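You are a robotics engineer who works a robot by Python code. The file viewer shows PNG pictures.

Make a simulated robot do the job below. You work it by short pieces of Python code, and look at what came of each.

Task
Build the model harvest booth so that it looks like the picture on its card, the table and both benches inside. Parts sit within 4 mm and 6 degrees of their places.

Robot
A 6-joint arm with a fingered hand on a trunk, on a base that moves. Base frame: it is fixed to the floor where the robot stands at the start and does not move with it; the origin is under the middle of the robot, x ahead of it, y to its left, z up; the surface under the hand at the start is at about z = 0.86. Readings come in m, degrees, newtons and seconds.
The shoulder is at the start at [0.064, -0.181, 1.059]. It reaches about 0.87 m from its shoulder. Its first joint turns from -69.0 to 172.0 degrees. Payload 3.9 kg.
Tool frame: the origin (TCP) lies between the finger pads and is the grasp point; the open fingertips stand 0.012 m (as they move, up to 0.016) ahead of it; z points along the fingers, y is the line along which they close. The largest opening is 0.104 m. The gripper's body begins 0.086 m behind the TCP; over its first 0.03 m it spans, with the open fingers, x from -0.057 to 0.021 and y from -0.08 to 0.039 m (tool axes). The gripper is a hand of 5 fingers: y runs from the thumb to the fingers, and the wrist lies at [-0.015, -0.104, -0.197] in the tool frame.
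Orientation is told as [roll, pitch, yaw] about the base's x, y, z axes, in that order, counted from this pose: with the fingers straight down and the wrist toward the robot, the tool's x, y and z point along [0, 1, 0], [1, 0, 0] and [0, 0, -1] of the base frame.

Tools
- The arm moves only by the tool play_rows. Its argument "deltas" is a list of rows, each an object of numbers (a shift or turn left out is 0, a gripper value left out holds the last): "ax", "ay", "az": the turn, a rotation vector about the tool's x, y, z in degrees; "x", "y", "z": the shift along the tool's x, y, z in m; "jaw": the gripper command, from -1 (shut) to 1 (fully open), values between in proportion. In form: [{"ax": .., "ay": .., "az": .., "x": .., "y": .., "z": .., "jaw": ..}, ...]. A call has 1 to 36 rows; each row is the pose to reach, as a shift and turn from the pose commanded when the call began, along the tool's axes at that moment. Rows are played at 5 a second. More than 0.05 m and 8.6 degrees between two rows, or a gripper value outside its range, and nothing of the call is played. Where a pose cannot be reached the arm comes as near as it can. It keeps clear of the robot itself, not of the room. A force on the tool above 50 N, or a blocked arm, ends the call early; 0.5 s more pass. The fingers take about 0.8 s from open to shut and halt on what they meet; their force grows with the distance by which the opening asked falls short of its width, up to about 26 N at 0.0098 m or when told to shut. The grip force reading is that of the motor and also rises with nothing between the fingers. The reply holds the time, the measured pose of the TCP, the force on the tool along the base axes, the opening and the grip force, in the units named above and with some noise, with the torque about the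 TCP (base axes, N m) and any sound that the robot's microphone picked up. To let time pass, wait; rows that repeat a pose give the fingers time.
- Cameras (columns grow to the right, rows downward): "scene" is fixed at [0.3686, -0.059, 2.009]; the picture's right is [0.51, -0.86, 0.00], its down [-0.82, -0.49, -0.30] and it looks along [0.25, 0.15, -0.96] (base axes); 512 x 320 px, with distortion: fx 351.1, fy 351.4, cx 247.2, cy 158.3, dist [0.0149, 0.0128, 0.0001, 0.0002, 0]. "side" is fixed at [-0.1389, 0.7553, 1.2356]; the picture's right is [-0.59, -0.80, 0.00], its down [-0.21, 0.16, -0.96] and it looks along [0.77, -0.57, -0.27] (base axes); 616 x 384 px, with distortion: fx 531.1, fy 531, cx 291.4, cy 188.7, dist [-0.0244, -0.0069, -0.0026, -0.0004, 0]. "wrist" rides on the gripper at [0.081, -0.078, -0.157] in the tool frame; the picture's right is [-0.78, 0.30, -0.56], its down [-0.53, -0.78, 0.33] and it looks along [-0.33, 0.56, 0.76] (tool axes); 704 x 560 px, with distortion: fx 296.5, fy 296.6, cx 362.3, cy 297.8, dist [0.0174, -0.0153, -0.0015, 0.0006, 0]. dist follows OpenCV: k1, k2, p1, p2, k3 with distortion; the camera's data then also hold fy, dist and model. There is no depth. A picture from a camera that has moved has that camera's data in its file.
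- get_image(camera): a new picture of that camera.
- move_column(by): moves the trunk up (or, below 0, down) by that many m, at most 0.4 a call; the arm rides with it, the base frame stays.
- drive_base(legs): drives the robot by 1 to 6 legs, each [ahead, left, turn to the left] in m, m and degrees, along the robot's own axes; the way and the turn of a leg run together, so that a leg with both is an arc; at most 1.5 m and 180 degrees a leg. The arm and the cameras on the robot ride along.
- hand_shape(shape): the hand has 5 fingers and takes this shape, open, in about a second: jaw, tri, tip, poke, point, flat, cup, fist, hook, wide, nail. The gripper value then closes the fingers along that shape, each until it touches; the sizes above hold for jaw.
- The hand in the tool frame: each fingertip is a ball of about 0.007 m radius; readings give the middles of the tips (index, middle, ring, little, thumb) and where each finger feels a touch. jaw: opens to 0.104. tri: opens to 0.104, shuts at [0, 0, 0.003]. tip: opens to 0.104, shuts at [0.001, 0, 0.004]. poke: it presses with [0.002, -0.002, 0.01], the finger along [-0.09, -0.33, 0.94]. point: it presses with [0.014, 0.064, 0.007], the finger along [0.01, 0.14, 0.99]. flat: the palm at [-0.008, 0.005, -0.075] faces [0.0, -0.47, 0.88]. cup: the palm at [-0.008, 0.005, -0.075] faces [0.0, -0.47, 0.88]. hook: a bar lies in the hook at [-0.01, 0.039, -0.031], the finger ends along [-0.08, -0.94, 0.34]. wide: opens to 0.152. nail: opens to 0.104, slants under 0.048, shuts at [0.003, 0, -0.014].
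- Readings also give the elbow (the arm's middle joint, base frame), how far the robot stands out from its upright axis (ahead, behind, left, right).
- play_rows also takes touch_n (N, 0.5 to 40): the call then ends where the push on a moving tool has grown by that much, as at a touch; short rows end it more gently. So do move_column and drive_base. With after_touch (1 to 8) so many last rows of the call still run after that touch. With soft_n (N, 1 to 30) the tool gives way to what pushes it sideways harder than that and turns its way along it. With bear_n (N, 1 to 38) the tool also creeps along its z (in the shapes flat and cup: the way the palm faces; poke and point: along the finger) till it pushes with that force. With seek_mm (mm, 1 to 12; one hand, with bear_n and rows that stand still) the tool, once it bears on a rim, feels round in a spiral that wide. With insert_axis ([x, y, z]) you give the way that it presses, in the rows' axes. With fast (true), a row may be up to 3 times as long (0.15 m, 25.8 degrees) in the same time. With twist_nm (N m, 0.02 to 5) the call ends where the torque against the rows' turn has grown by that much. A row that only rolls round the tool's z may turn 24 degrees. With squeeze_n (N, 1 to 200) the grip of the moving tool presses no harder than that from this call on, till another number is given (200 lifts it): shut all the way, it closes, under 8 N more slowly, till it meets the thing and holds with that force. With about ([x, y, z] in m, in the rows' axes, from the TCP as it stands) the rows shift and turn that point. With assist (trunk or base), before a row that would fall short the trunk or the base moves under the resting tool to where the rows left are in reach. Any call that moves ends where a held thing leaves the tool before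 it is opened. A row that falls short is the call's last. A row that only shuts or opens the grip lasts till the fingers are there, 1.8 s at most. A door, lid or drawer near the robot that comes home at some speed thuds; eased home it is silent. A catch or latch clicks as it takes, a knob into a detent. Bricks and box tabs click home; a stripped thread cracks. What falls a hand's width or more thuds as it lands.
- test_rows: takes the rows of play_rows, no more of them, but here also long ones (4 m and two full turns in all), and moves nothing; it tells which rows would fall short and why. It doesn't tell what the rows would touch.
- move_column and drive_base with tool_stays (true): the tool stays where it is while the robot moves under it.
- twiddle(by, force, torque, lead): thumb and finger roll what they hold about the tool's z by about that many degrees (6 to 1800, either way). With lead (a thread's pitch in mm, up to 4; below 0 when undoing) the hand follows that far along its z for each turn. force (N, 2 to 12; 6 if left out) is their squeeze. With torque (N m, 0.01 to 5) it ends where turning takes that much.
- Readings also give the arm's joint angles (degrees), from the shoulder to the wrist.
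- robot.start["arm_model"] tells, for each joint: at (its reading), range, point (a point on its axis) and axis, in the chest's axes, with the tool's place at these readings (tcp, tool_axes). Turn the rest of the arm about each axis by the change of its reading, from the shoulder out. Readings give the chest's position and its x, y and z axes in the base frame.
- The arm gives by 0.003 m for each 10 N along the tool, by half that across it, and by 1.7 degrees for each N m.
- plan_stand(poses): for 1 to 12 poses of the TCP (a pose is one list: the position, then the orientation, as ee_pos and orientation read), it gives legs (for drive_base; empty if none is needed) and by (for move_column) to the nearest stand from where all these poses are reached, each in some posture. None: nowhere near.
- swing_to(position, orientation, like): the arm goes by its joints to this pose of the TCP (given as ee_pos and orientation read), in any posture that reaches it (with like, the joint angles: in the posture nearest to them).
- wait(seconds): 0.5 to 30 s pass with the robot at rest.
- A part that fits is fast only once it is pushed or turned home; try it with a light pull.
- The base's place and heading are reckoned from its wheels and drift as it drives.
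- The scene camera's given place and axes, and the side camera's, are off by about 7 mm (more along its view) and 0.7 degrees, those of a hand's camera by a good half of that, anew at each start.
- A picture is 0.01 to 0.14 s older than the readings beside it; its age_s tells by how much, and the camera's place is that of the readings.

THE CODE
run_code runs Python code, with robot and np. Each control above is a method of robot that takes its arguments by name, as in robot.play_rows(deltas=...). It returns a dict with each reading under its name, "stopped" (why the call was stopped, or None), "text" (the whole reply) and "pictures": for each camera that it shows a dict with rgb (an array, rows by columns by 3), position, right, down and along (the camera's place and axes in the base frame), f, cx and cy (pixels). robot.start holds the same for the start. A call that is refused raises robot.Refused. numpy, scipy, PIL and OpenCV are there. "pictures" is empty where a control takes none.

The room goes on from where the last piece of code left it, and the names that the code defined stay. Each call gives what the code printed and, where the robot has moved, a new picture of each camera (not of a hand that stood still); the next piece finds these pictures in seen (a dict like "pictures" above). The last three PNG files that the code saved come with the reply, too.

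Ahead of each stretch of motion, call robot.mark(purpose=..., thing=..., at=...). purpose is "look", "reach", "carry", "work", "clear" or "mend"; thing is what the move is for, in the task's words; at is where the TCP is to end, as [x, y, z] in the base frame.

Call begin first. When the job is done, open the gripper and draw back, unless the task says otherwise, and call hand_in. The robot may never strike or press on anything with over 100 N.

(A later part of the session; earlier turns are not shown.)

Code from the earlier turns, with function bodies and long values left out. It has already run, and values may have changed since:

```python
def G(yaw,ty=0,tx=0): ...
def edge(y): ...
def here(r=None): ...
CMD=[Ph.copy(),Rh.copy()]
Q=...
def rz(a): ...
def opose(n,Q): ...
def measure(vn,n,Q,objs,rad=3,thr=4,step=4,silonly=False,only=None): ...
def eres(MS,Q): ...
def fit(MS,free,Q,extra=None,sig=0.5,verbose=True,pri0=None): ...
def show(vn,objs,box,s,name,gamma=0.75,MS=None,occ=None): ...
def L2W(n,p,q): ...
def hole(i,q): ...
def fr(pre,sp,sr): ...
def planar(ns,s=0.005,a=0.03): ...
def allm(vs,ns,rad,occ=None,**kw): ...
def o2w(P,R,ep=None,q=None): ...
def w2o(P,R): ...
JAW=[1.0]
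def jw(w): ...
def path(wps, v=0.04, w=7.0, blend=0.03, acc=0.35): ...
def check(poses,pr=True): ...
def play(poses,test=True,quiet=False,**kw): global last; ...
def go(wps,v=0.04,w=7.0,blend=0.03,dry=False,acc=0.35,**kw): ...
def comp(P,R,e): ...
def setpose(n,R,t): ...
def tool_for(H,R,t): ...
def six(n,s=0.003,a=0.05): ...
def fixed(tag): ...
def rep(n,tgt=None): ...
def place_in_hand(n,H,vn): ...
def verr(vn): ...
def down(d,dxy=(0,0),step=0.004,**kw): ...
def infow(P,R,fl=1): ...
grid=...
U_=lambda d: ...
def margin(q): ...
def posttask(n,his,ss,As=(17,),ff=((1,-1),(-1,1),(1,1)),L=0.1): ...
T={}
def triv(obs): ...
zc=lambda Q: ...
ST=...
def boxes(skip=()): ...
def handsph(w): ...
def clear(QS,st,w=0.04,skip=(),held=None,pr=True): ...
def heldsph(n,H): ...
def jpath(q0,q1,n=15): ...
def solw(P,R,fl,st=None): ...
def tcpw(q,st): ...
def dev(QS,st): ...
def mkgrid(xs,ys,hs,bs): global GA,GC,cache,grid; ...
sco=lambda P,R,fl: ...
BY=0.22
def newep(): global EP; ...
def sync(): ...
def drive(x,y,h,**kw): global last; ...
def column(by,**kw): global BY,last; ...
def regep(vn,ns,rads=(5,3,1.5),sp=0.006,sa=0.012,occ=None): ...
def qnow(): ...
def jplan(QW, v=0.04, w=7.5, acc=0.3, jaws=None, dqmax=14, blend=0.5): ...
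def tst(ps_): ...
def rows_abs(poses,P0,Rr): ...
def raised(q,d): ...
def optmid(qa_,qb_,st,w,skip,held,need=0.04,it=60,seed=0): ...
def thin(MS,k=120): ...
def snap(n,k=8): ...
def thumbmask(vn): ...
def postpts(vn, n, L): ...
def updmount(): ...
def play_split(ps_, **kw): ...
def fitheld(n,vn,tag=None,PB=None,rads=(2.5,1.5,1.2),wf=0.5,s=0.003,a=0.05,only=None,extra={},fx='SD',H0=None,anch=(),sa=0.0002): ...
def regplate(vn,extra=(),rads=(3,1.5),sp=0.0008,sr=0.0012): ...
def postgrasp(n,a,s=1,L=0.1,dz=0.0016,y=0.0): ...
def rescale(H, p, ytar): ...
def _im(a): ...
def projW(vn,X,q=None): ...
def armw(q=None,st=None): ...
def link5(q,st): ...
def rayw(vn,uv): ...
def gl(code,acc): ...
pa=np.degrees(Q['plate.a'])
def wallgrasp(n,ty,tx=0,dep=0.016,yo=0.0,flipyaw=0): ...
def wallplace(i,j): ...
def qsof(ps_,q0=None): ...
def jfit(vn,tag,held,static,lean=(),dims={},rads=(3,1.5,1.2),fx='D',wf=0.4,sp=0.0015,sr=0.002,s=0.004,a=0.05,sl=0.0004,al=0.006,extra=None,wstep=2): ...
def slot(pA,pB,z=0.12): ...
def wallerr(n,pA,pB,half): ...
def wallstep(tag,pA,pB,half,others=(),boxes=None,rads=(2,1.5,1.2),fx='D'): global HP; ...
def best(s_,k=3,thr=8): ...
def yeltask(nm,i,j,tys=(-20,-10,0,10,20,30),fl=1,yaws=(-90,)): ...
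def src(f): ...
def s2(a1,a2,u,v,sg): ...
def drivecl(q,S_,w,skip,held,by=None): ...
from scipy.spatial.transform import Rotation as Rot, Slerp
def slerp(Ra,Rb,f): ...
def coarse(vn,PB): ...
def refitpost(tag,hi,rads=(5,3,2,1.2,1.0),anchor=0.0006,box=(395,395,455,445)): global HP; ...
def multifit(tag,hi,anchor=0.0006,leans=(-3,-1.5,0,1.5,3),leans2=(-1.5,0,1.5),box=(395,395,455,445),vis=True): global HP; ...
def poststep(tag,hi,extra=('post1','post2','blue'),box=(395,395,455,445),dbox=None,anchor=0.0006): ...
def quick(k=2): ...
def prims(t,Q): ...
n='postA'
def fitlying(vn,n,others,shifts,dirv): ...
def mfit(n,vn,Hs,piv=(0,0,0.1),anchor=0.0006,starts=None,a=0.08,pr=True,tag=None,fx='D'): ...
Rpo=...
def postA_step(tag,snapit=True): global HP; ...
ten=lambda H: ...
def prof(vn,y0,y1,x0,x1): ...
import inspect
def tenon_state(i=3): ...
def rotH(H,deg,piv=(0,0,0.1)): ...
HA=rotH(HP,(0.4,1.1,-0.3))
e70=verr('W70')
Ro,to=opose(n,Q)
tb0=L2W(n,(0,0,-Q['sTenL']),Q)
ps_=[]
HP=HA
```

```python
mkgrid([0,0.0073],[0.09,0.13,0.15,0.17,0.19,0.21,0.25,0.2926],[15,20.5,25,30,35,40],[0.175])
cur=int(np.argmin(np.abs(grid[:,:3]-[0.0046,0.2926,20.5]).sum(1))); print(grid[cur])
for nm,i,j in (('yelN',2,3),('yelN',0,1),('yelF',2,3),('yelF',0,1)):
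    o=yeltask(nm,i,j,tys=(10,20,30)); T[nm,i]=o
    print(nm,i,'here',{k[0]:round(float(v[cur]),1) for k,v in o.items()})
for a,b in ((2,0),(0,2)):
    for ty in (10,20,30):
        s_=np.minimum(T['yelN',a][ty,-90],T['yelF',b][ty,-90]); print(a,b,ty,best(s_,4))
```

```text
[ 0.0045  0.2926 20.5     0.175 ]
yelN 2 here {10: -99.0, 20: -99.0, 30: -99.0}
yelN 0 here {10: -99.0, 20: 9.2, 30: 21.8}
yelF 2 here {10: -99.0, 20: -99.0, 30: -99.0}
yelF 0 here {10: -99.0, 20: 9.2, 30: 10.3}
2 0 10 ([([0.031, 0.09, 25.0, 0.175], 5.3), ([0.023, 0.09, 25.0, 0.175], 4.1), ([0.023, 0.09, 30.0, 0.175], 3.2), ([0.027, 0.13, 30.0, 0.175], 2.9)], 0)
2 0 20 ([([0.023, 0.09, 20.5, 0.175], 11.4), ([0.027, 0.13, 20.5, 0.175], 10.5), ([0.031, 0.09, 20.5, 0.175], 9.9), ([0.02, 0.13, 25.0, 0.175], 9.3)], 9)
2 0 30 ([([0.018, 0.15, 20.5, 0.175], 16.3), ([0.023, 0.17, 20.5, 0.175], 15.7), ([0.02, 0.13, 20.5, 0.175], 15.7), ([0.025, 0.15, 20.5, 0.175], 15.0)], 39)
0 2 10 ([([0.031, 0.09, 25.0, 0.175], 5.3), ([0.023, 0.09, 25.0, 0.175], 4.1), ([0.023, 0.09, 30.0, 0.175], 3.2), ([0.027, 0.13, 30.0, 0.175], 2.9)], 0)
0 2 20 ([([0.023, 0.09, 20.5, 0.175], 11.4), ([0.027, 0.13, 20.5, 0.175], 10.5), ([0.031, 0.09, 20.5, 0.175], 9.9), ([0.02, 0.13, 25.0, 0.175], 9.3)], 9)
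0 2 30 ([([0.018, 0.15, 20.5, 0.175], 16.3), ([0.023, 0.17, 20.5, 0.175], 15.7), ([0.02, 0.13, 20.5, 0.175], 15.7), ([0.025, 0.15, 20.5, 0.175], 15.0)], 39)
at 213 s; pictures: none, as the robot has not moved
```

```python
print(list(ST), BY, JAW, pa)
for ty in (20,24,28):
    Pg,Rg=wallgrasp('yelN',ty); Pp_=wallplace(0,1)+U_(0.102); Rp_=G(pa-90,ty)
    print('ty',ty)
    for nm,P_,R_,w_,sk in (('grasp',Pg,Rg,0.03,('yelN',)),('lift',Pg+U_(0.05),Rg,0.004,('yelN',)),('hover',Pp_+U_(0.145),Rp_,0.004,('yelN',)),('place',Pp_,Rp_,0.025,('yelN',))):
        print(' ',nm,infow(P_,R_)); q_=solw(P_,R_,1)
        if q_ is not None: clear([q_],here(),w_,skip=sk)
print(qnow())
```

```text
['tabletop', 'tray', 'handleR', 'handleL', 'frack', 'rackN', 'rackF', 'card'] 0.175 [-1] 1.866048936261491
ty 20
  grasp q [ 45.  29.   0.  71.  37. -77.  13.] m 38 slack 0.086 elbow [0.35 0.05 1.05]
  clear {'fing': (0.005, 'yelF', 0), 'ring': (0.025, 'yelF', 0)}
  lift q [ 49.  30.   0.  74.  37. -83.  15.] m 32 slack 0.093 elbow [0.36 0.05 1.07]
  clear {}
  hover q [ 75.  28.   0.  36. -27. -89.  86.] m 26 slack 0.016 elbow [0.41 0.09 1.19]
  clear {}
  place q [ 60.  27.   0.  35. -23. -78.  96.] m 33 slack 0.015 elbow [0.39 0.08 1.12]
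  clear {'ring': (0.004, 'postB', 0), 'palm': (0.025, 'postB', 0)}
ty 24
  grasp q [ 44.  31.   0.  70.  42. -75.  14.] m 39 slack 0.084 elbow [0.34 0.04 1.06]
  clear {'fing': (0.004, 'yelF', 0), 'ring': (0.025, 'yelF', 0)}
  lift q [ 48.  32.   0.  73.  41. -81.  16.] m 33 slack 0.092 elbow [0.36 0.04 1.07]
  clear {}
  hover q [ 70.  28.   0.  45. -25. -89.  87.] m 25 slack 0.028 elbow [0.4  0.08 1.17]
  clear {}
  place q [ 55.  28.   0.  43. -21. -78.  98.] m 37 slack 0.025 elbow [0.38 0.07 1.1 ]
  clear {'ring': (0.003, 'postB', 0), 'palm': (0.019, 'postB', 0)}
ty 28
  grasp q [ 44.  32.   0.  69.  47. -74.  14.] m 41 slack 0.081 elbow [0.34 0.03 1.06]
  clear {'fing': (0.004, 'yelF', 0), 'ring': (0.025, 'yelF', 0)}
  lift q [ 48.  33.   0.  72.  46. -80.  17.] m 35 slack 0.089 elbow [0.35 0.03 1.07]
  clear {}
  hover q [ 66.  29.   0.  51. -23. -89.  90.] m 25 slack 0.039 elbow [0.4  0.07 1.15]
  clear {}
  place q [ 51.  28.   0.  49. -20. -77. 101.] m 37 slack 0.035 elbow [0.37 0.06 1.08]
  clear {'fing': (0.036, 'postB', 0), 'ring': (0.003, 'postB', 0), 'palm': (0.014, 'postB', 0)}
[ 21.3305  48.6064   0.      52.3155 -30.519  -37.5732   1.9024]
at 213 s; pictures: none, as the robot has not moved
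```

```python
TY=24; YO=0.010
Pg,Rg=wallgrasp('yelN',TY,yo=YO); Pp_=wallplace(0,1)+U_(0.102)+rz(Q['plate.a'])@np.array([YO,0,0]); Rp_=G(pa-90,TY)
print(infow(Pp_,Rp_),infow(Pp_+U_(0.145),Rp_)); clear([solw(Pp_,Rp_,1)],here(),0.025,skip=('yelN',))
pc,Rc=o2w(*CMD); q0=qnow()
q1=raised(q0,np.array([0,0.018,0.045])); 
Ppre=Pg+U_(0.05); q3=solw(Ppre,Rg,1); q2=solw(Pg+U_(0.10)+[0,-0.02,0],Rg,1)
print(q1.round(0),q2.round(0),q3.round(0))
clear(jpath(q0,q1,6),here(),0.045)
cv=optmid(q1,q2,here(),0.04,(),None,need=0.05,it=50)
QS,ps_=jplan([q0,q1,cv[4],cv[8],q2,q3],v=0.045,w=8,jaws=[jw(0.045),jw(0.045),jw(0.04),jw(0.03),jw(0.024),jw(0.024)])
clear(QS[3:],here(),0.04); check(ps_); print(np.array([o2w(p[0],p[1])[0] for p in ps_])[::2].round(3))
```

```text
q [ 59.  27.   0.  36. -23. -75.  99.] m 34 slack 0.016 elbow [0.39 0.08 1.11] q [ 73.  28.   0.  38. -26. -86.  88.] m 28 slack 0.019 elbow [0.41 0.08 1.18]
  clear {'ring': (0.013, 'postB', 0), 'palm': (0.024, 'postB', 0)}
[ 20.  51.   0.  63. -23. -46.  -5.] [ 53.  33.   0.  74.  42. -87.  17.] [ 48.  31.   0.  74.  40. -82.  17.]
  clear {'thumb': (0.014, 'postA', 2), 'fing': (0.008, 'postA', 0), 'ring': (0.008, 'postA', 0)}
  mid [ 46.  38.   0.  83.  18. -82.  -8.] [ 0.506  0.051 26.556]
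  clear {'thumb': (0.033, 'yelN', 13), 'fing': (0.03, 'yelN', 13), 'ring': (0.037, 'yelN', 13)}
rows 17 margin 28 slack 0.047 elbow z 1.051 max dq 6 err 0.0000 end q [ 48.  31.   0.  74.  40. -82.  17.]
[[ 0.692 -0.302  0.993]
 [ 0.701 -0.26   1.028]
 [ 0.719 -0.193  1.042]
 [ 0.733 -0.114  1.062]
 [ 0.739 -0.034  1.081]
 [ 0.738  0.039  1.093]
 [ 0.736  0.088  1.084]
 [ 0.735  0.126  1.057]
 [ 0.734  0.142  1.02 ]]
at 213 s; pictures: none, as the robot has not moved
```

```python
TY=26
Pg,Rg=wallgrasp('yelN',TY,yo=YO)
q3=solw(Pg+U_(0.045),Rg,1); q2=solw(Pg+U_(0.10)+[0,-0.02,0],Rg,1)
QS,ps_=jplan([q0,q1,cv[4],cv[8],q2,q3],v=0.04,w=7.5,jaws=[jw(0.045),jw(0.045),jw(0.04),jw(0.03),jw(0.024),jw(0.024)])
clear(QS[2:],here(),0.04); check(ps_)
robot.mark(purpose='clear',thing='front right post',at=[float(x) for x in ps_[1][0]])
play([(CMD[0]+U_(0.0008),CMD[1],jw(0.045))])
robot.mark(purpose='reach',thing='yellow wall',at=[float(x) for x in ps_[-1][0]])
play_split(ps_)
snap('W73'); fixed('73')
show('W73',['yelN','yelF','pole6','pole7'],(0,0,704,560),2,'a.png')
show('D73',['postA','postB','post1','post2','plate'],(300,120,460,215),8,'b.png')
```

```text
clear {'thumb': (0.029, 'yelN', 16), 'fing': (0.026, 'yelN', 16), 'ring': (0.031, 'yelN', 16)}
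rows 19 margin 29 slack 0.046 elbow z 1.051 max dq 6 err 0.0000 end q [ 47.  31.   0.  73.  43. -80.  17.]
{'stopped': None, 'clock': 214.7, 'ee_pos': [0.6946, -0.3128, 0.9808], 'orientation': [-73.3, 1.0, 7.7], 'ft_force': [-0.5, -0.8, -0.3], 'torque': [0.0, 0.0, 0.01], 'gripper_width': 0.0451, 'grasp_force': 0.0}
fingertips: [[0.01, 0.0298, 0.004], [-0.0098, 0.0307, 0.0044], [-0.0251, -0.0065, -0.0559], [-0.0368, -0.0078, -0.0636], [0.0005, -0.0306, 0.0036]]
joints allow a turn about the tool's z of: [60.0, -60.0]
{'stopped': None, 'clock': 219.2, 'ee_pos': [0.7401, 0.1353, 1.0159], 'orientation': [26.2, 0.1, 5.6], 'ft_force': [-1.0, 0.8, -1.0], 'torque': [0.03, -0.03, -0.02], 'gripper_width': 0.0257, 'grasp_force': 0.0}
fingertips: [[0.0091, 0.0192, 0.0043], [-0.0082, 0.019, 0.0039], [-0.0251, -0.0065, -0.0559], [-0.0364, -0.0089, -0.0628], [0.0004, -0.0193, 0.0028]]
joints allow a turn about the tool's z of: [90.0, -50.0]
at 219 s; pictures: scene, wrist, side, a.png, b.png
```

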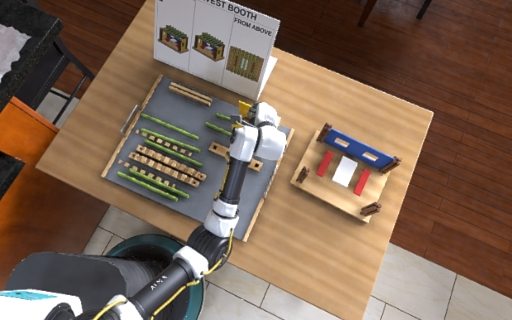

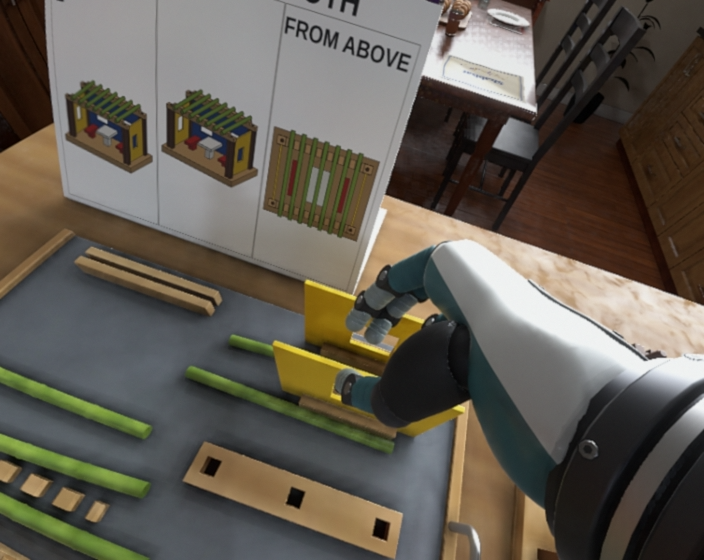

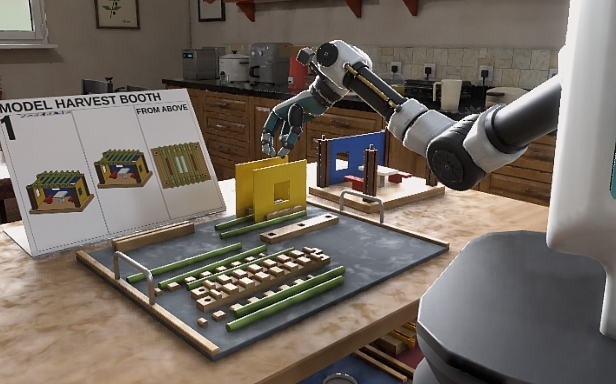

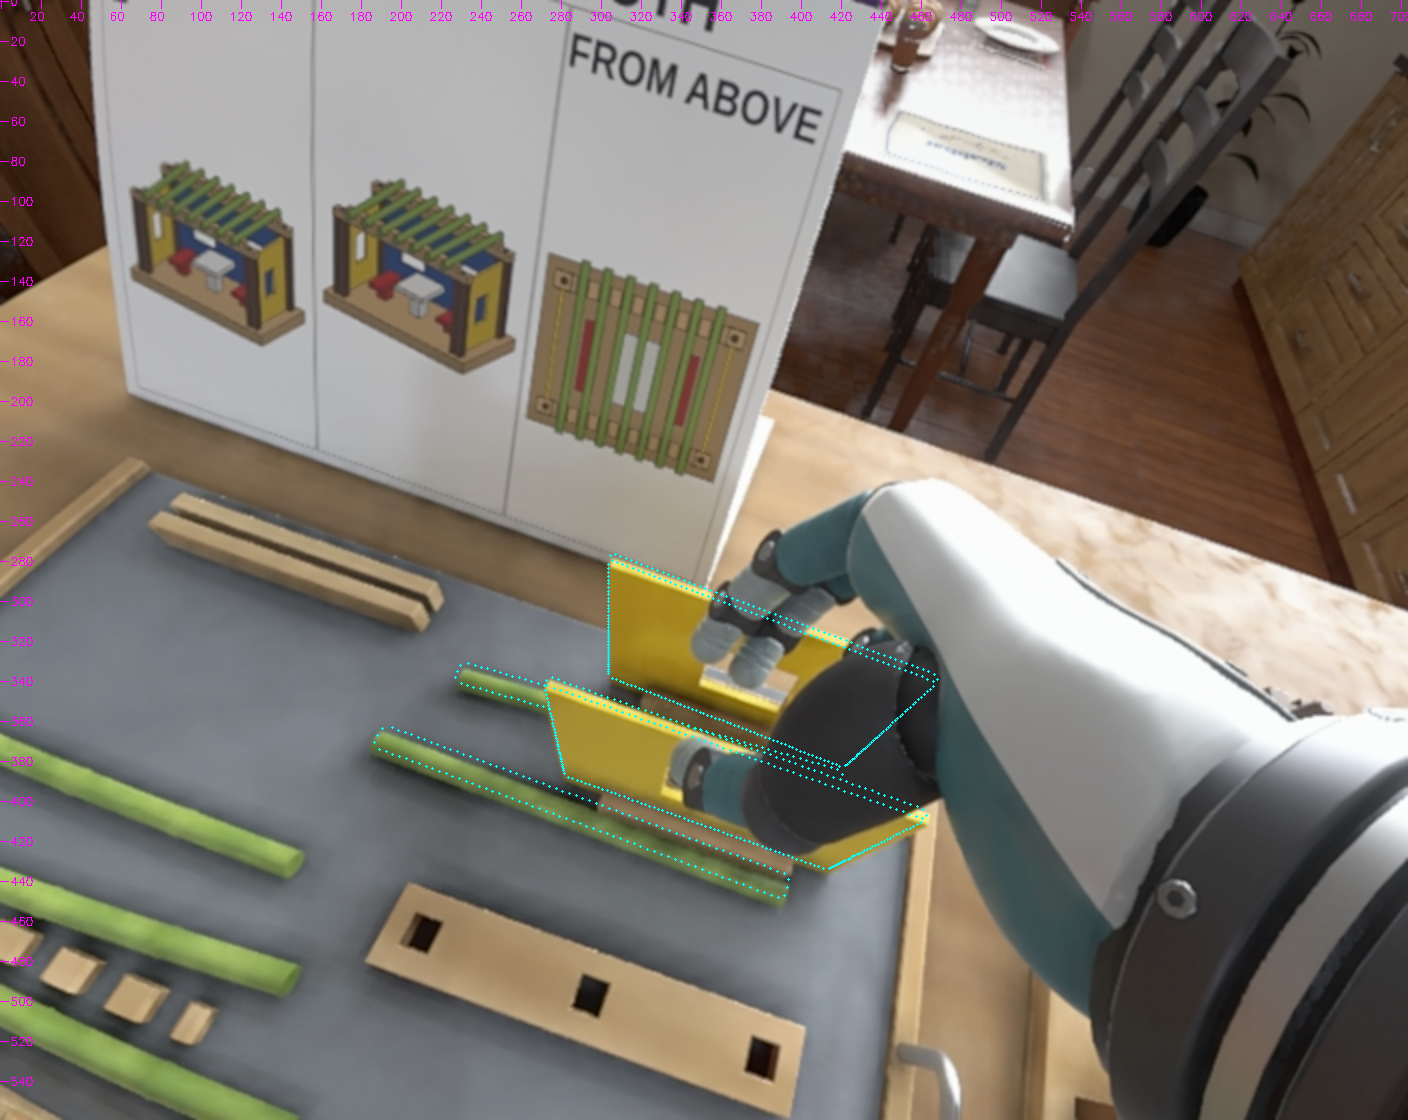

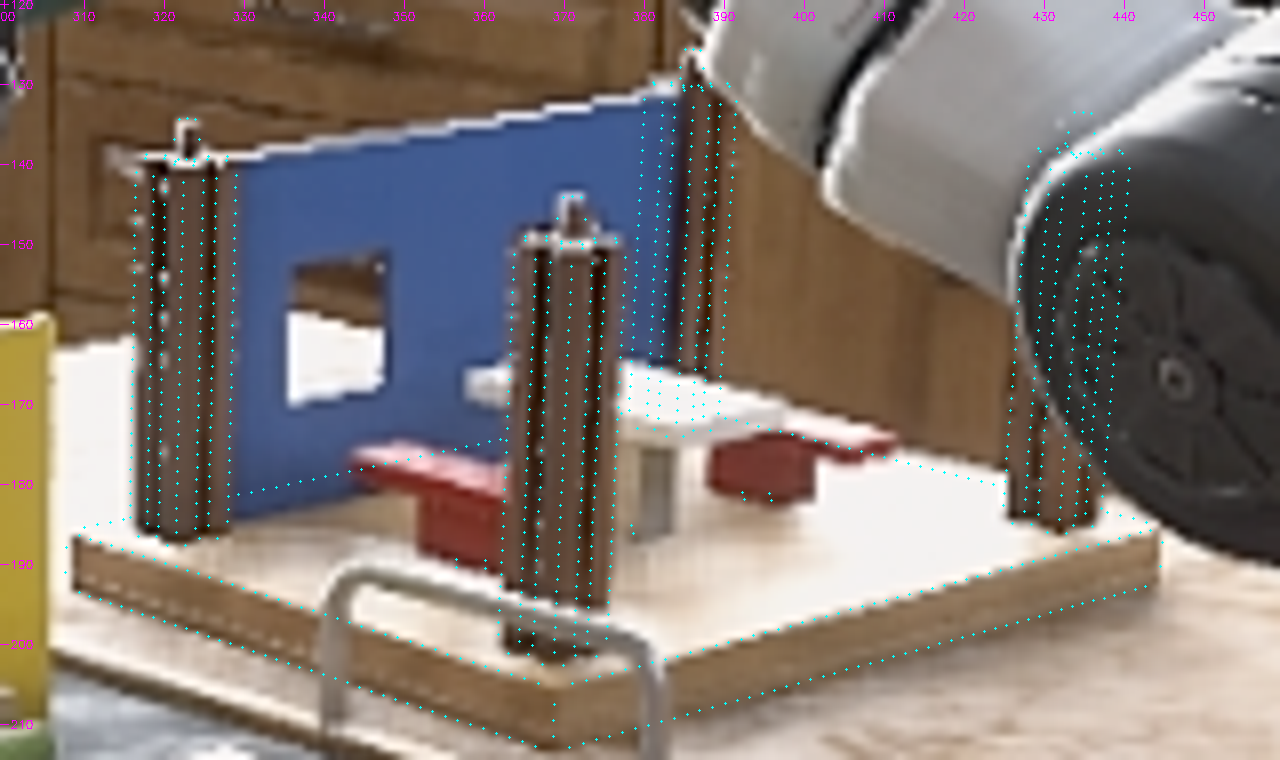

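```python
vn='W73'
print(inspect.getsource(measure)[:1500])
for rad in (5,3,1.5):
    M_=allm([vn],['rackB','pole5','pole4','pole6','yelN','yelF'],rad,step=3,silonly=rad>2); fit(M_,fr(vn+':',0.003,0.006),Q,verbose=False)
print(np.round([Q['%s:%d'%(vn,i)] for i in range(6)],4),'  '.join('%s:%d/%.2f'%(m['o'],len(m['w']),np.median(np.abs(e_))) for m,e_ in zip(M_,eres(M_,Q))))
for rad in (2,1.5,1.2):
    M_=allm([vn],['rackB','pole5','pole4','pole6','pole7','yelN','yelF'],rad,step=3)+allm(['D73'],['yelN','yelF'],1.2,step=2,silonly=True)
    fit(M_,{**fr(vn+':',0.003,0.006),**planar(['yelN','yelF'],0.001,0.005),'yelN.ry':0.03,'yelF.ry':0.03,'yelN.rx':0.003,'yelF.rx':0.003,**planar(['pole6','pole7'],0.002,0.01)},Q,verbose=False)
print(np.round([Q['%s:%d'%(vn,i)] for i in range(6)],4),'  '.join('%s:%d/%.2f'%(m['o'],len(m['w']),np.median(np.abs(e_))) for m,e_ in zip(M_,eres(M_,Q))))
for o_ in ('yelN','yelF','pole6','pole7'): rep(o_)
show(vn,['yelN','yelF','pole6','pole7'],(175,265,480,465),4,'a.png')
print(verr(vn)[0]*1000,np.degrees(Rot.from_matrix(verr(vn)[1]).as_rotvec()))
```

```text
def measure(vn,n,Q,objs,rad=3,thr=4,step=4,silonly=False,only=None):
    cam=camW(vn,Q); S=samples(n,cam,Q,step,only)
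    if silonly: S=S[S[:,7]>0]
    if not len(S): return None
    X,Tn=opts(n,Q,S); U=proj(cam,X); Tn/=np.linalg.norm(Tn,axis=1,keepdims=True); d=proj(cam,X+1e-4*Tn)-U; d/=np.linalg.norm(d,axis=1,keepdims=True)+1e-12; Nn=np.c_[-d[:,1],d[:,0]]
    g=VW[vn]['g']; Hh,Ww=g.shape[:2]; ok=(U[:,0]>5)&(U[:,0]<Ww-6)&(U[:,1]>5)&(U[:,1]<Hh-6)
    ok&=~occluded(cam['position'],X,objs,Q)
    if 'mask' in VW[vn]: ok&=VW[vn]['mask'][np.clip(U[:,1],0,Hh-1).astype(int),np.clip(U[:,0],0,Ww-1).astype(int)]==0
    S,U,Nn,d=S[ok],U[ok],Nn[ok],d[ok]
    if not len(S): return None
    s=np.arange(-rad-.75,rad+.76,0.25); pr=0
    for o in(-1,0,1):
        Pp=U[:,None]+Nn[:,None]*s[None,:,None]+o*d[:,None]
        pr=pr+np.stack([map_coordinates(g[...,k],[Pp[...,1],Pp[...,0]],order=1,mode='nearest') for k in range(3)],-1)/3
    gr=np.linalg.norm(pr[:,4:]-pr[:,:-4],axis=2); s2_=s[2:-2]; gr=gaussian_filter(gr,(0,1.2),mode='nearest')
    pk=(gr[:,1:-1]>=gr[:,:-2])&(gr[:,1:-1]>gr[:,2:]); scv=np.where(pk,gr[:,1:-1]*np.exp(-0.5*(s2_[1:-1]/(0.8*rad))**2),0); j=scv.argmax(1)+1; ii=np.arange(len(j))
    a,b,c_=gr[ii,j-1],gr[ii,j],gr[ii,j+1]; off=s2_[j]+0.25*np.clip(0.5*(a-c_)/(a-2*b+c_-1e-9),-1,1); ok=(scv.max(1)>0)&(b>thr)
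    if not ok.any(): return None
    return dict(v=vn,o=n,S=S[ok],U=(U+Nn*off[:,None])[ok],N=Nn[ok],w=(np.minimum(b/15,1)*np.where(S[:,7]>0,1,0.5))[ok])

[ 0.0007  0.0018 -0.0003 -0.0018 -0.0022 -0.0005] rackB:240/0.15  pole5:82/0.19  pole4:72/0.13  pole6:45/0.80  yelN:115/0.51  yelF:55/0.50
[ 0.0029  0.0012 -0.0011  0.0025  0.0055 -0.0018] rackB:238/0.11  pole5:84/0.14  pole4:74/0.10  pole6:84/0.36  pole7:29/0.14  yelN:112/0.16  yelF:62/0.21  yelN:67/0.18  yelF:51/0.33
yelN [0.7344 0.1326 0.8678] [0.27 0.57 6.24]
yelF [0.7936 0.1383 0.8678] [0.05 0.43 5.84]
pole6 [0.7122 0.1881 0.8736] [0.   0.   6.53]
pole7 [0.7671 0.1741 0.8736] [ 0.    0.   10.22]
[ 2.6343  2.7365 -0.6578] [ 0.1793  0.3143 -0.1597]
at 219 s; pictures: a.png
```

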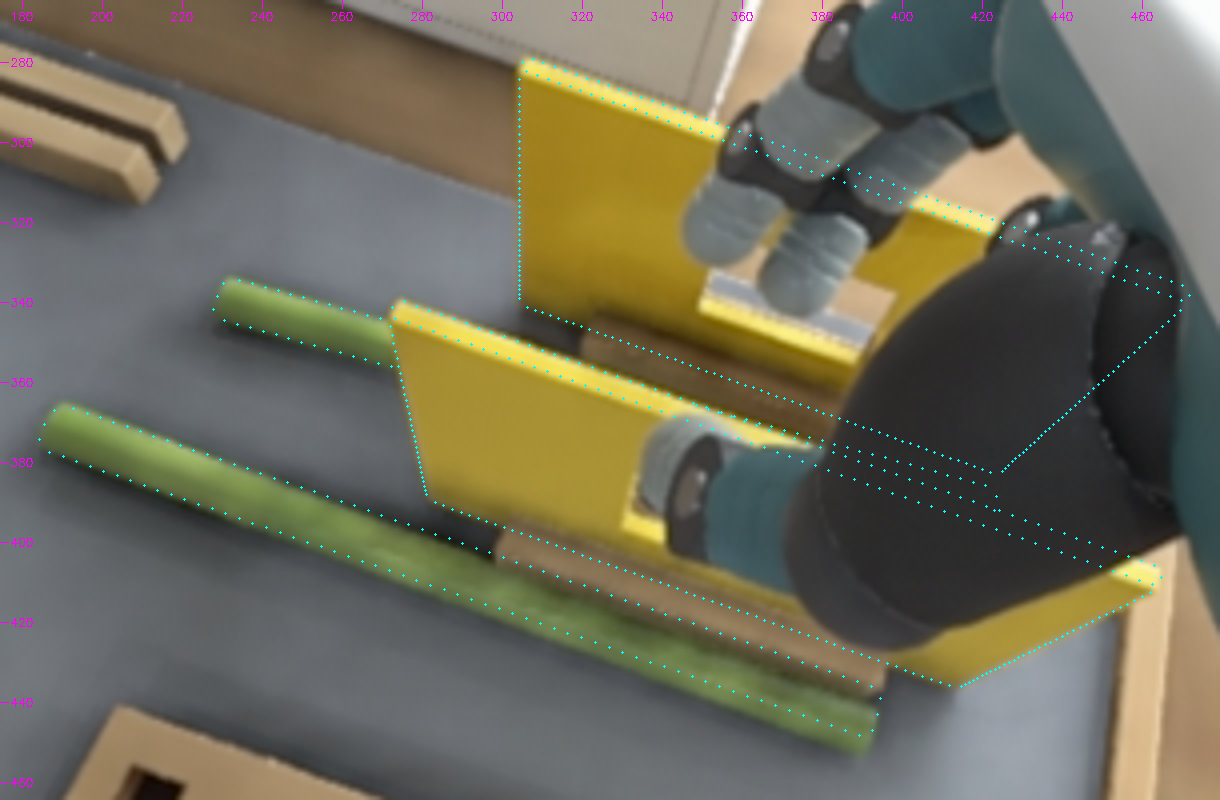

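```python
n='yelN'
Pg,Rg=wallgrasp(n,TY,yo=YO); e73=verr('W73')
Pc,Rc=comp(Pg,Rg,e73); print(Pc-o2w(*CMD)[0])
robot.mark(purpose='reach',thing='yellow wall',at=[float(x) for x in w2o(Pc,Rc)[0]])
ps_=go([(Pc+U_(0.025),Rc,jw(0.022)),(Pc,Rc,jw(0.018))],v=0.015,dry=True,blend=0.01)
clear(qsof(ps_),here(),0.02,skip=(n,))
r=play(ps_)
r=play([(CMD[0],CMD[1],jw(0.008)),(CMD[0],CMD[1],-1)],squeeze_n=10)
snap('W74'); fixed('74'); thumbmask('W74')
for i in range(6): Q['W74:%d'%i]=Q['W73:%d'%i]
for rad in (3,1.5):
    M_=allm(['W74'],['rackB','pole5','pole4','yelF'],rad,step=3,silonly=rad>2); fit(M_,fr('W74:',0.003,0.006),Q,verbose=False)
HP=fitheld(n,'W74','74',fx='D',s=0.001,a=0.02); print(HP)
show('W74',['yelN','yelF'],(150,200,560,560),3,'a.png')
```

```text
[-0.0026 -0.0022 -0.0443]
rows 5 margin 36 slack 0.090 elbow z 1.052 max dq 2 err 0.0000 end q [ 43.  31.   0.  72.  44. -75.  15.]
  clear {'fing': (0.011, 'yelF', 4), 'ring': (0.029, 'yelF', 3)}
{'stopped': None, 'clock': 220.5, 'ee_pos': [0.7367, 0.1326, 0.9715], 'orientation': [25.6, -0.1, 6.0], 'ft_force': [0.1, 0.3, 0.1], 'torque': [-0.05, -0.01, 0.01], 'gripper_width': 0.0199, 'grasp_force': 0.0}
fingertips: [[0.0092, 0.0163, 0.0038], [-0.0097, 0.0166, 0.0042], [-0.0251, -0.0065, -0.0559], [-0.0364, -0.0089, -0.0628], [0.0001, -0.0168, 0.0036]]
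joints allow a turn about the tool's z of: [90.0, -50.0]
{'stopped': None, 'clock': 221.9, 'ee_pos': [0.7365, 0.1324, 0.9712], 'orientation': [25.6, 0.0, 6.0], 'ft_force': [-0.5, 0.8, 0.4], 'torque': [0.01, 0.02, -0.03], 'gripper_width': 0.0088, 'grasp_force': 9.8}
mean force: [0.07, 0.05, 0.43]
fingertips: [[0.0082, 0.0086, 0.0028], [-0.0085, 0.0089, 0.0026], [-0.0256, -0.0068, -0.0626], [-0.0364, -0.0083, -0.0679], [-0.0012, -0.0076, 0.0012]]
touch: [[0.008, 0.0032, 0.0036], [-0.0098, 0.0026, 0.002], -, -, [-0.0004, -0.0006, 0.0006]]
joints allow a turn about the tool's z of: [90.0, -50.0]
W74:132/0.18 D74:60/0.16 sd [0.0001 0.0002 0.0003 0.0017 0.0024 0.0013]
yelN [0.7348 0.1324 0.8679] [0.22 0.65 6.9 ]
(array([[ 0.0013,  0.902 ,  0.4317],
       [ 0.9999, -0.0055,  0.0086],
       [ 0.0102,  0.4317, -0.902 ]]), array([-0.0525, -0.0002,  0.0873]))
at 222 s; pictures: scene, wrist, side, a.png
```

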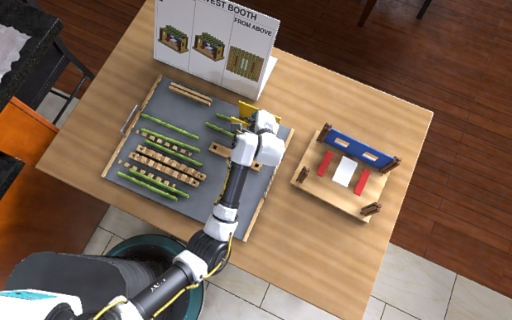

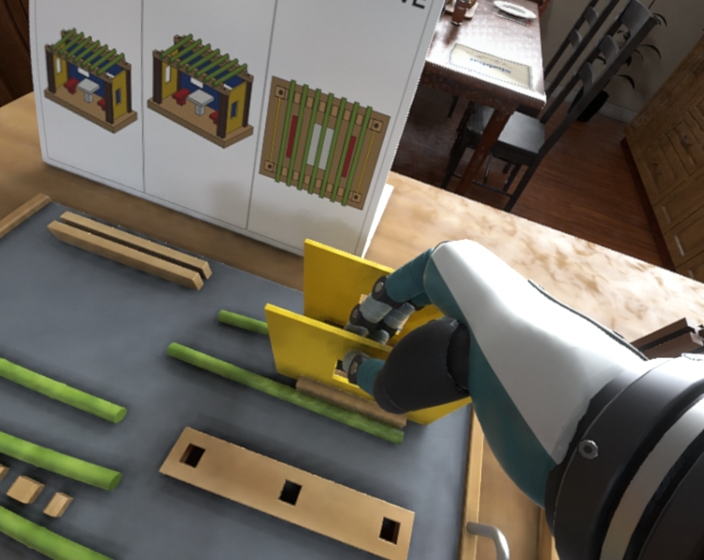

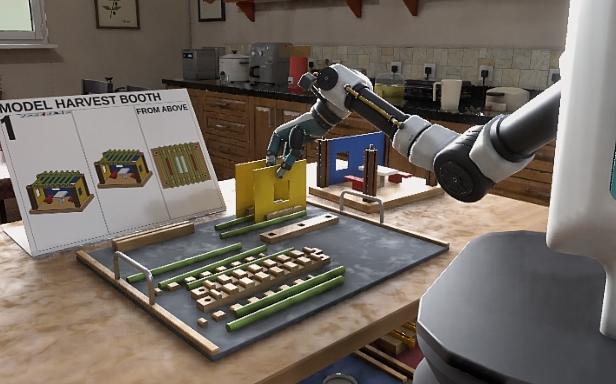

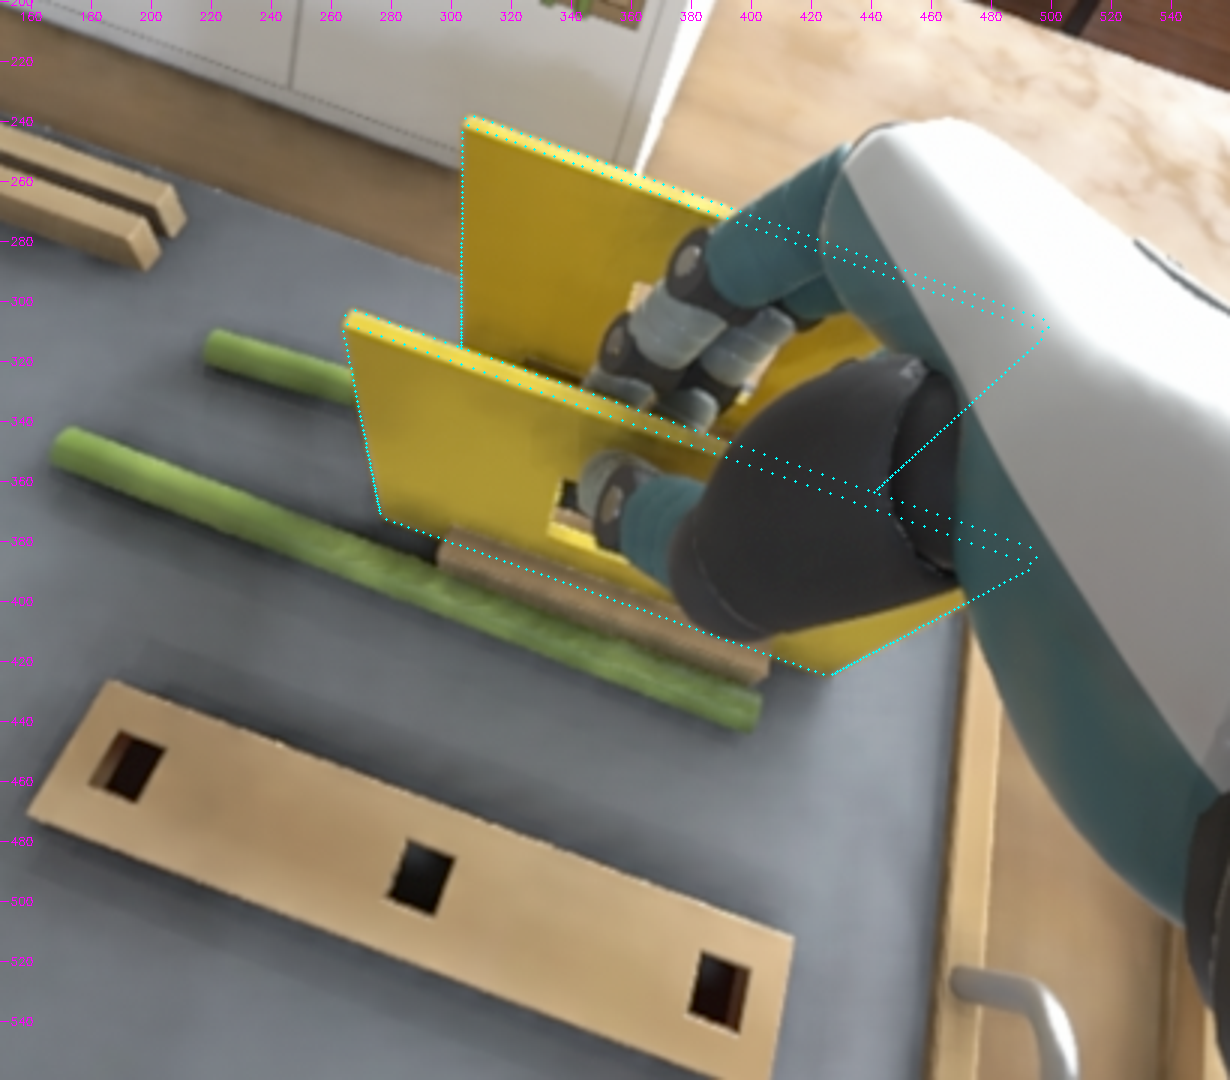

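```python
pA,pB='post1','postB'
Rw,m=slot(pA,pB); print(Rw.round(3),m)
Ph,Rh=comp(*tool_for(HP,Rw,m+U_(0.022)),(np.array([0.003,0.002,-0.001]),np.eye(3)))
print(infow(Ph,Rh))
q0=qnow(); q1=raised(q0,U_(0.035)); q2=raised(q0,np.array([-0.005,-0.01,0.15])); q3=solw(Ph+U_(0.012),Rh,1); q4=solw(Ph,Rh,1)
HS=heldsph(n,HP)
ps1=path([(*w2o(o2w(*CMD)[0]+U_(0.03),o2w(*CMD)[1]),None)],v=0.008)[:-1]
qs1=qsof(ps1)
QS,ps2=jplan([qs1[-1],q2,q3,q4],v=0.035,w=6)
clear(QS,here(),0.004,skip=(n,),held=HS); check(ps1+ps2); print(np.array([o2w(p[0],p[1])[0] for p in ps1+ps2])[::2].round(3))
for i_ in range(0,len(QS),2): print(i_,clear([QS[i_]],here(),0.004,skip=(n,),held=HS,pr=False)['held'],end='; ')
```

```text
[[ 0.033  0.999  0.   ]
 [-0.999  0.033  0.   ]
 [ 0.     0.     1.   ]] [ 0.7674 -0.0789  0.9995]
q [ 70.  28.   0.  44. -25. -87.  89.] m 27 slack 0.027 elbow [0.4  0.08 1.16]
  clear {'held': (0.009, 'postB', 21)}
rows 27 margin 24 slack 0.026 elbow z 1.053 max dq 5 err 0.0000 end q [ 70.  28.   0.  44. -25. -87.  89.]
[[ 0.732  0.139  0.973]
 [ 0.732  0.139  0.986]
 [ 0.732  0.139  0.998]
 [ 0.733  0.138  1.028]
 [ 0.733  0.129  1.091]
 [ 0.744  0.103  1.113]
 [ 0.755  0.078  1.113]
 [ 0.764  0.053  1.11 ]
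 [ 0.771  0.027  1.109]
 [ 0.776  0.001  1.11 ]
 [ 0.778 -0.025  1.114]
 [ 0.777 -0.05   1.121]
 [ 0.775 -0.073  1.131]
 [ 0.774 -0.08   1.124]]
0 (0.018, 'rackN', 0); 2 (0.055, 'yelF', 0); 4 (0.054, 'yelF', 0); 6 (0.043, 'yelF', 0); 8 (0.029, 'yelF', 0); 10 (0.02, 'yelF', 0); 12 (0.019, 'yelF', 0); 14 (0.025, 'postB', 0); 16 (0.017, 'postB', 0); 18 (0.014, 'postB', 0); 20 (0.019, 'postB', 0);
at 222 s; pictures: none, as the robot has not moved
```

```python
q2=raised(q0,np.array([-0.005,-0.01,0.168])); q3=solw(Ph+U_(0.026),Rh,1)
QS,ps2=jplan([qs1[-1],q2,q3,q4],v=0.035,w=6)
cl=clear(QS[:-3],here(),0.004,skip=(n,),held=HS); check(ps1+ps2)
assert cl['held'][0]>0.015
robot.mark(purpose='carry',thing='yellow wall',at=[float(x) for x in w2o(Ph-U_(0.142),Rh)[0]])
play_split(ps1+ps2)
snap('W75'); fixed('75'); place_in_hand(n,HP,'W75'); thumbmask('W75')
show('W75',[n,'plate','post1','postB','post2','postA','blue'],(0,0,704,560),2,'a.png')
```

```text
clear {'held': (0.019, 'rackN', 0)}
rows 27 margin 22 slack 0.025 elbow z 1.053 max dq 5 err 0.0000 end q [ 70.  28.   0.  44. -25. -87.  89.]
{'stopped': None, 'clock': 227.8, 'ee_pos': [0.7774, -0.0863, 1.1248], 'orientation': [25.2, -0.5, -88.7], 'ft_force': [0.6, 0.4, 0.2], 'torque': [0.02, -0.02, 0.01], 'gripper_width': 0.0062, 'grasp_force': 10.4}
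fingertips: [[0.0083, 0.0067, 0.0031], [-0.0094, 0.0078, 0.0018], [-0.0255, -0.0042, -0.0664], [-0.0371, -0.0054, -0.071], [0.0005, -0.0069, 0.002]]
touch: [[0.0077, 0.0021, 0.0029], [-0.0091, 0.0034, 0.0017], -, -, [-0.0006, -0.0022, 0.0015]]
joints allow a turn about the tool's z of: [20.0, -140.0]
at 228 s; pictures: scene, wrist, side, a.png
```

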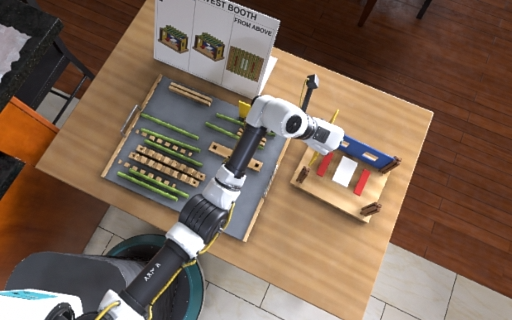

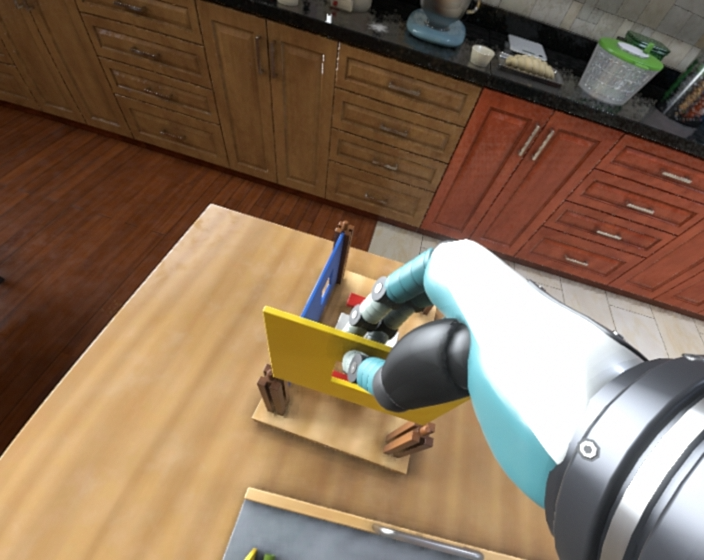

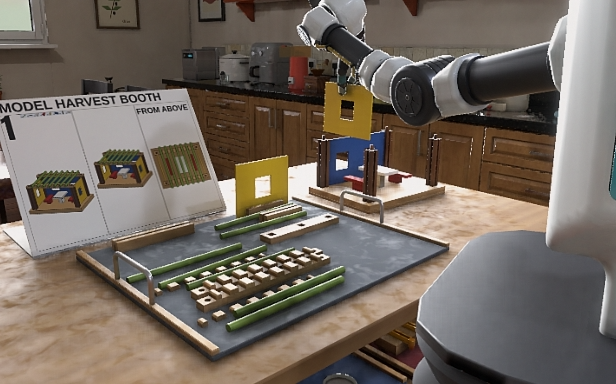

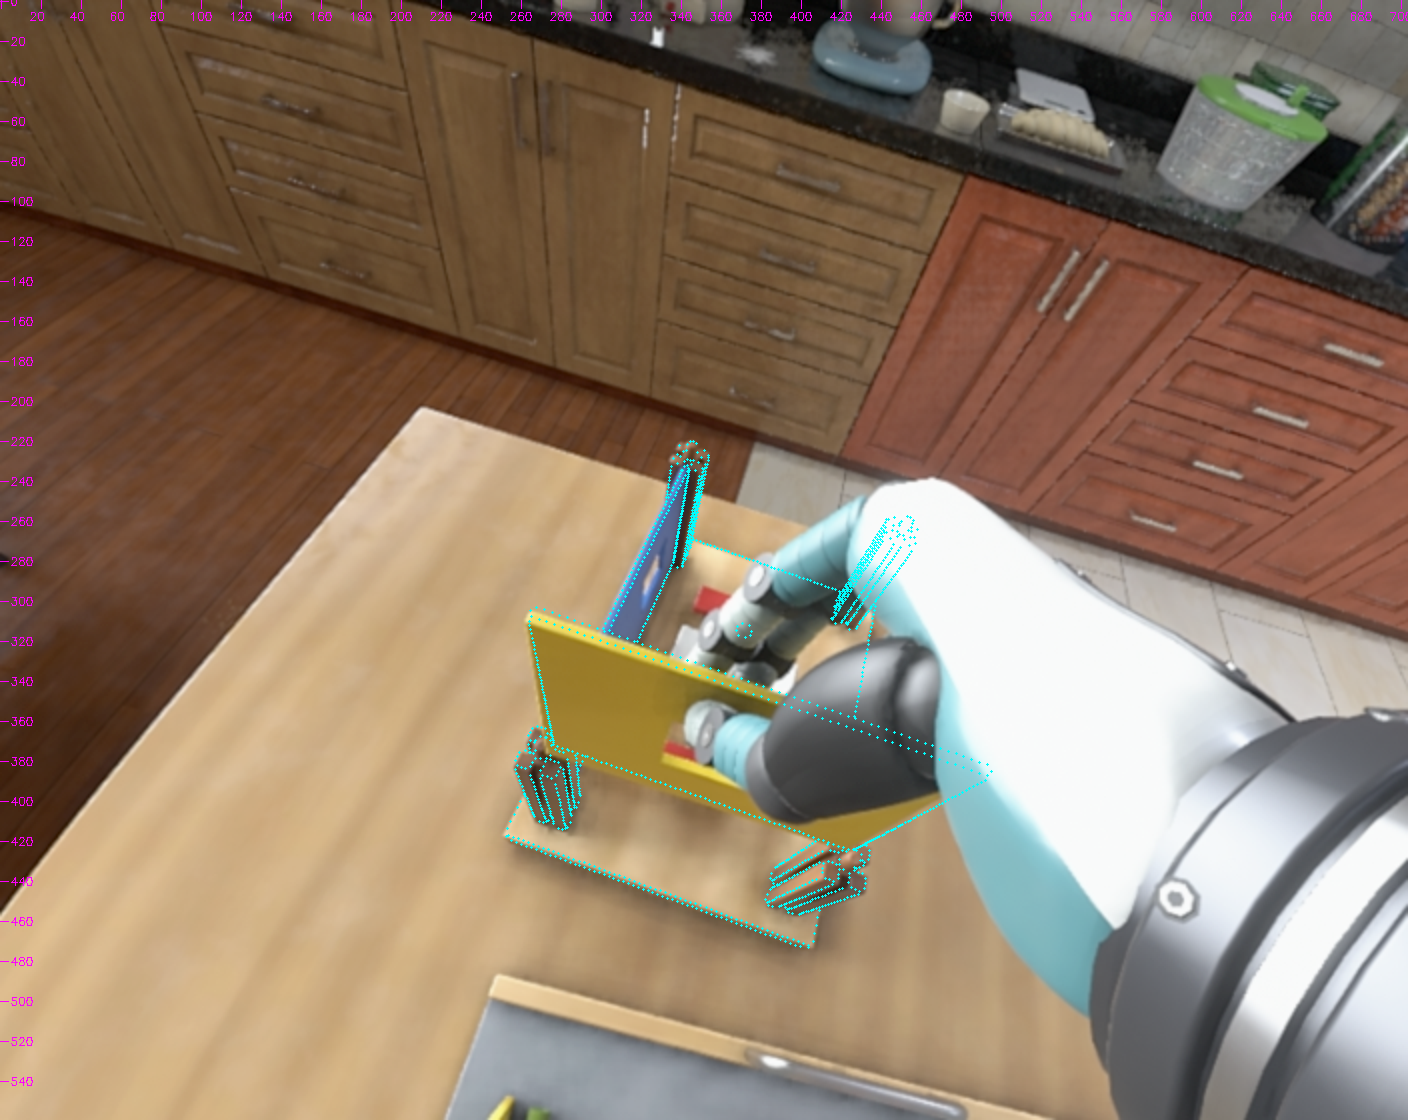

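```python
def wallstep2(tag,pA,pB,half,others=(),snapit=True,rad0=4,boxes=None,prev=None):
    global HP
    vn='W'+tag
    if snapit: snap(vn); fixed(tag)
    if prev:
        for i in range(6): Q['%s:%d'%(vn,i)]=Q['%s:%d'%(prev,i)]
    place_in_hand(n,HP,vn); thumbmask(vn)
    regplate(vn,extra=(pA,pB)+tuple(others),sp=0.002,sr=0.003)
    place_in_hand(n,HP,vn)
    if rad0:
        for rad in (rad0,2.5):
            M_=allm([vn],[n],rad,step=2,silonly=True)+allm(['D'+tag],[n],1.5,step=2,silonly=True); fit(M_,six(n,0.003,0.04),Q,verbose=False)
    HP=jfit(vn,tag,n,['plate']+list(others),lean=[pA,pB],rads=(2,1.5,1.2),fx='D',sp=0.002,sr=0.003)
    print(np.round(HP[0],4).tolist(),HP[1]); wallerr(n,pA,pB,half)
    if boxes:
        for b_,f_ in zip(boxes,'abc'): show(b_[0]+tag,[n,pA,pB],b_[1],b_[2],f_+'.png')
wallstep2('75',pA,pB,Q['wY'],others=('post2',),snapit=False,boxes=[('W',(245,295,325,425),8),('W',(370,385,480,470),9),('D',(305,70,390,165),10)])
```

```text
W75 reg [-0.      0.0029  0.0014 -0.0032 -0.0013 -0.003 ] [('plate', 90, np.float64(0.09)), ('post1', 5, np.float64(0.46)), ('postB', 7, np.float64(1.13)), ('post2', 6, np.float64(0.54))]
W75 reg [-0.001   0.0034  0.0005 -0.0048 -0.0018 -0.0031]
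W75/yelN:153/0.13  W75/plate:89/0.10  W75/post2:111/0.28  W75/post1:85/0.17  W75/postB:31/0.34  D75/yelN:92/0.39
sd [0.0003 0.0002 0.0004 0.0018 0.0019 0.0031]
yelN [ 0.7667 -0.0746  1.0225] [  0.47   1.44 -86.26]
post1 [ 0.8475 -0.0748  0.8792] [-0.41 -0.46  1.81]
postB [ 0.6864 -0.0813  0.8796] [ 0.52 -0.08  2.05]
{}
[[0.0158, 0.9063, 0.4222], [0.9988, -0.0343, 0.0362], [0.0473, 0.4212, -0.9058]] [-0.0523 -0.0024  0.0897]
  corner 1 [-4.4  0.5 23.6]  corner -1 [-2.56  0.52 22.4 ]  top [-0.5  -0.42 22.96]
at 228 s; pictures: a.png, b.png, c.png
```

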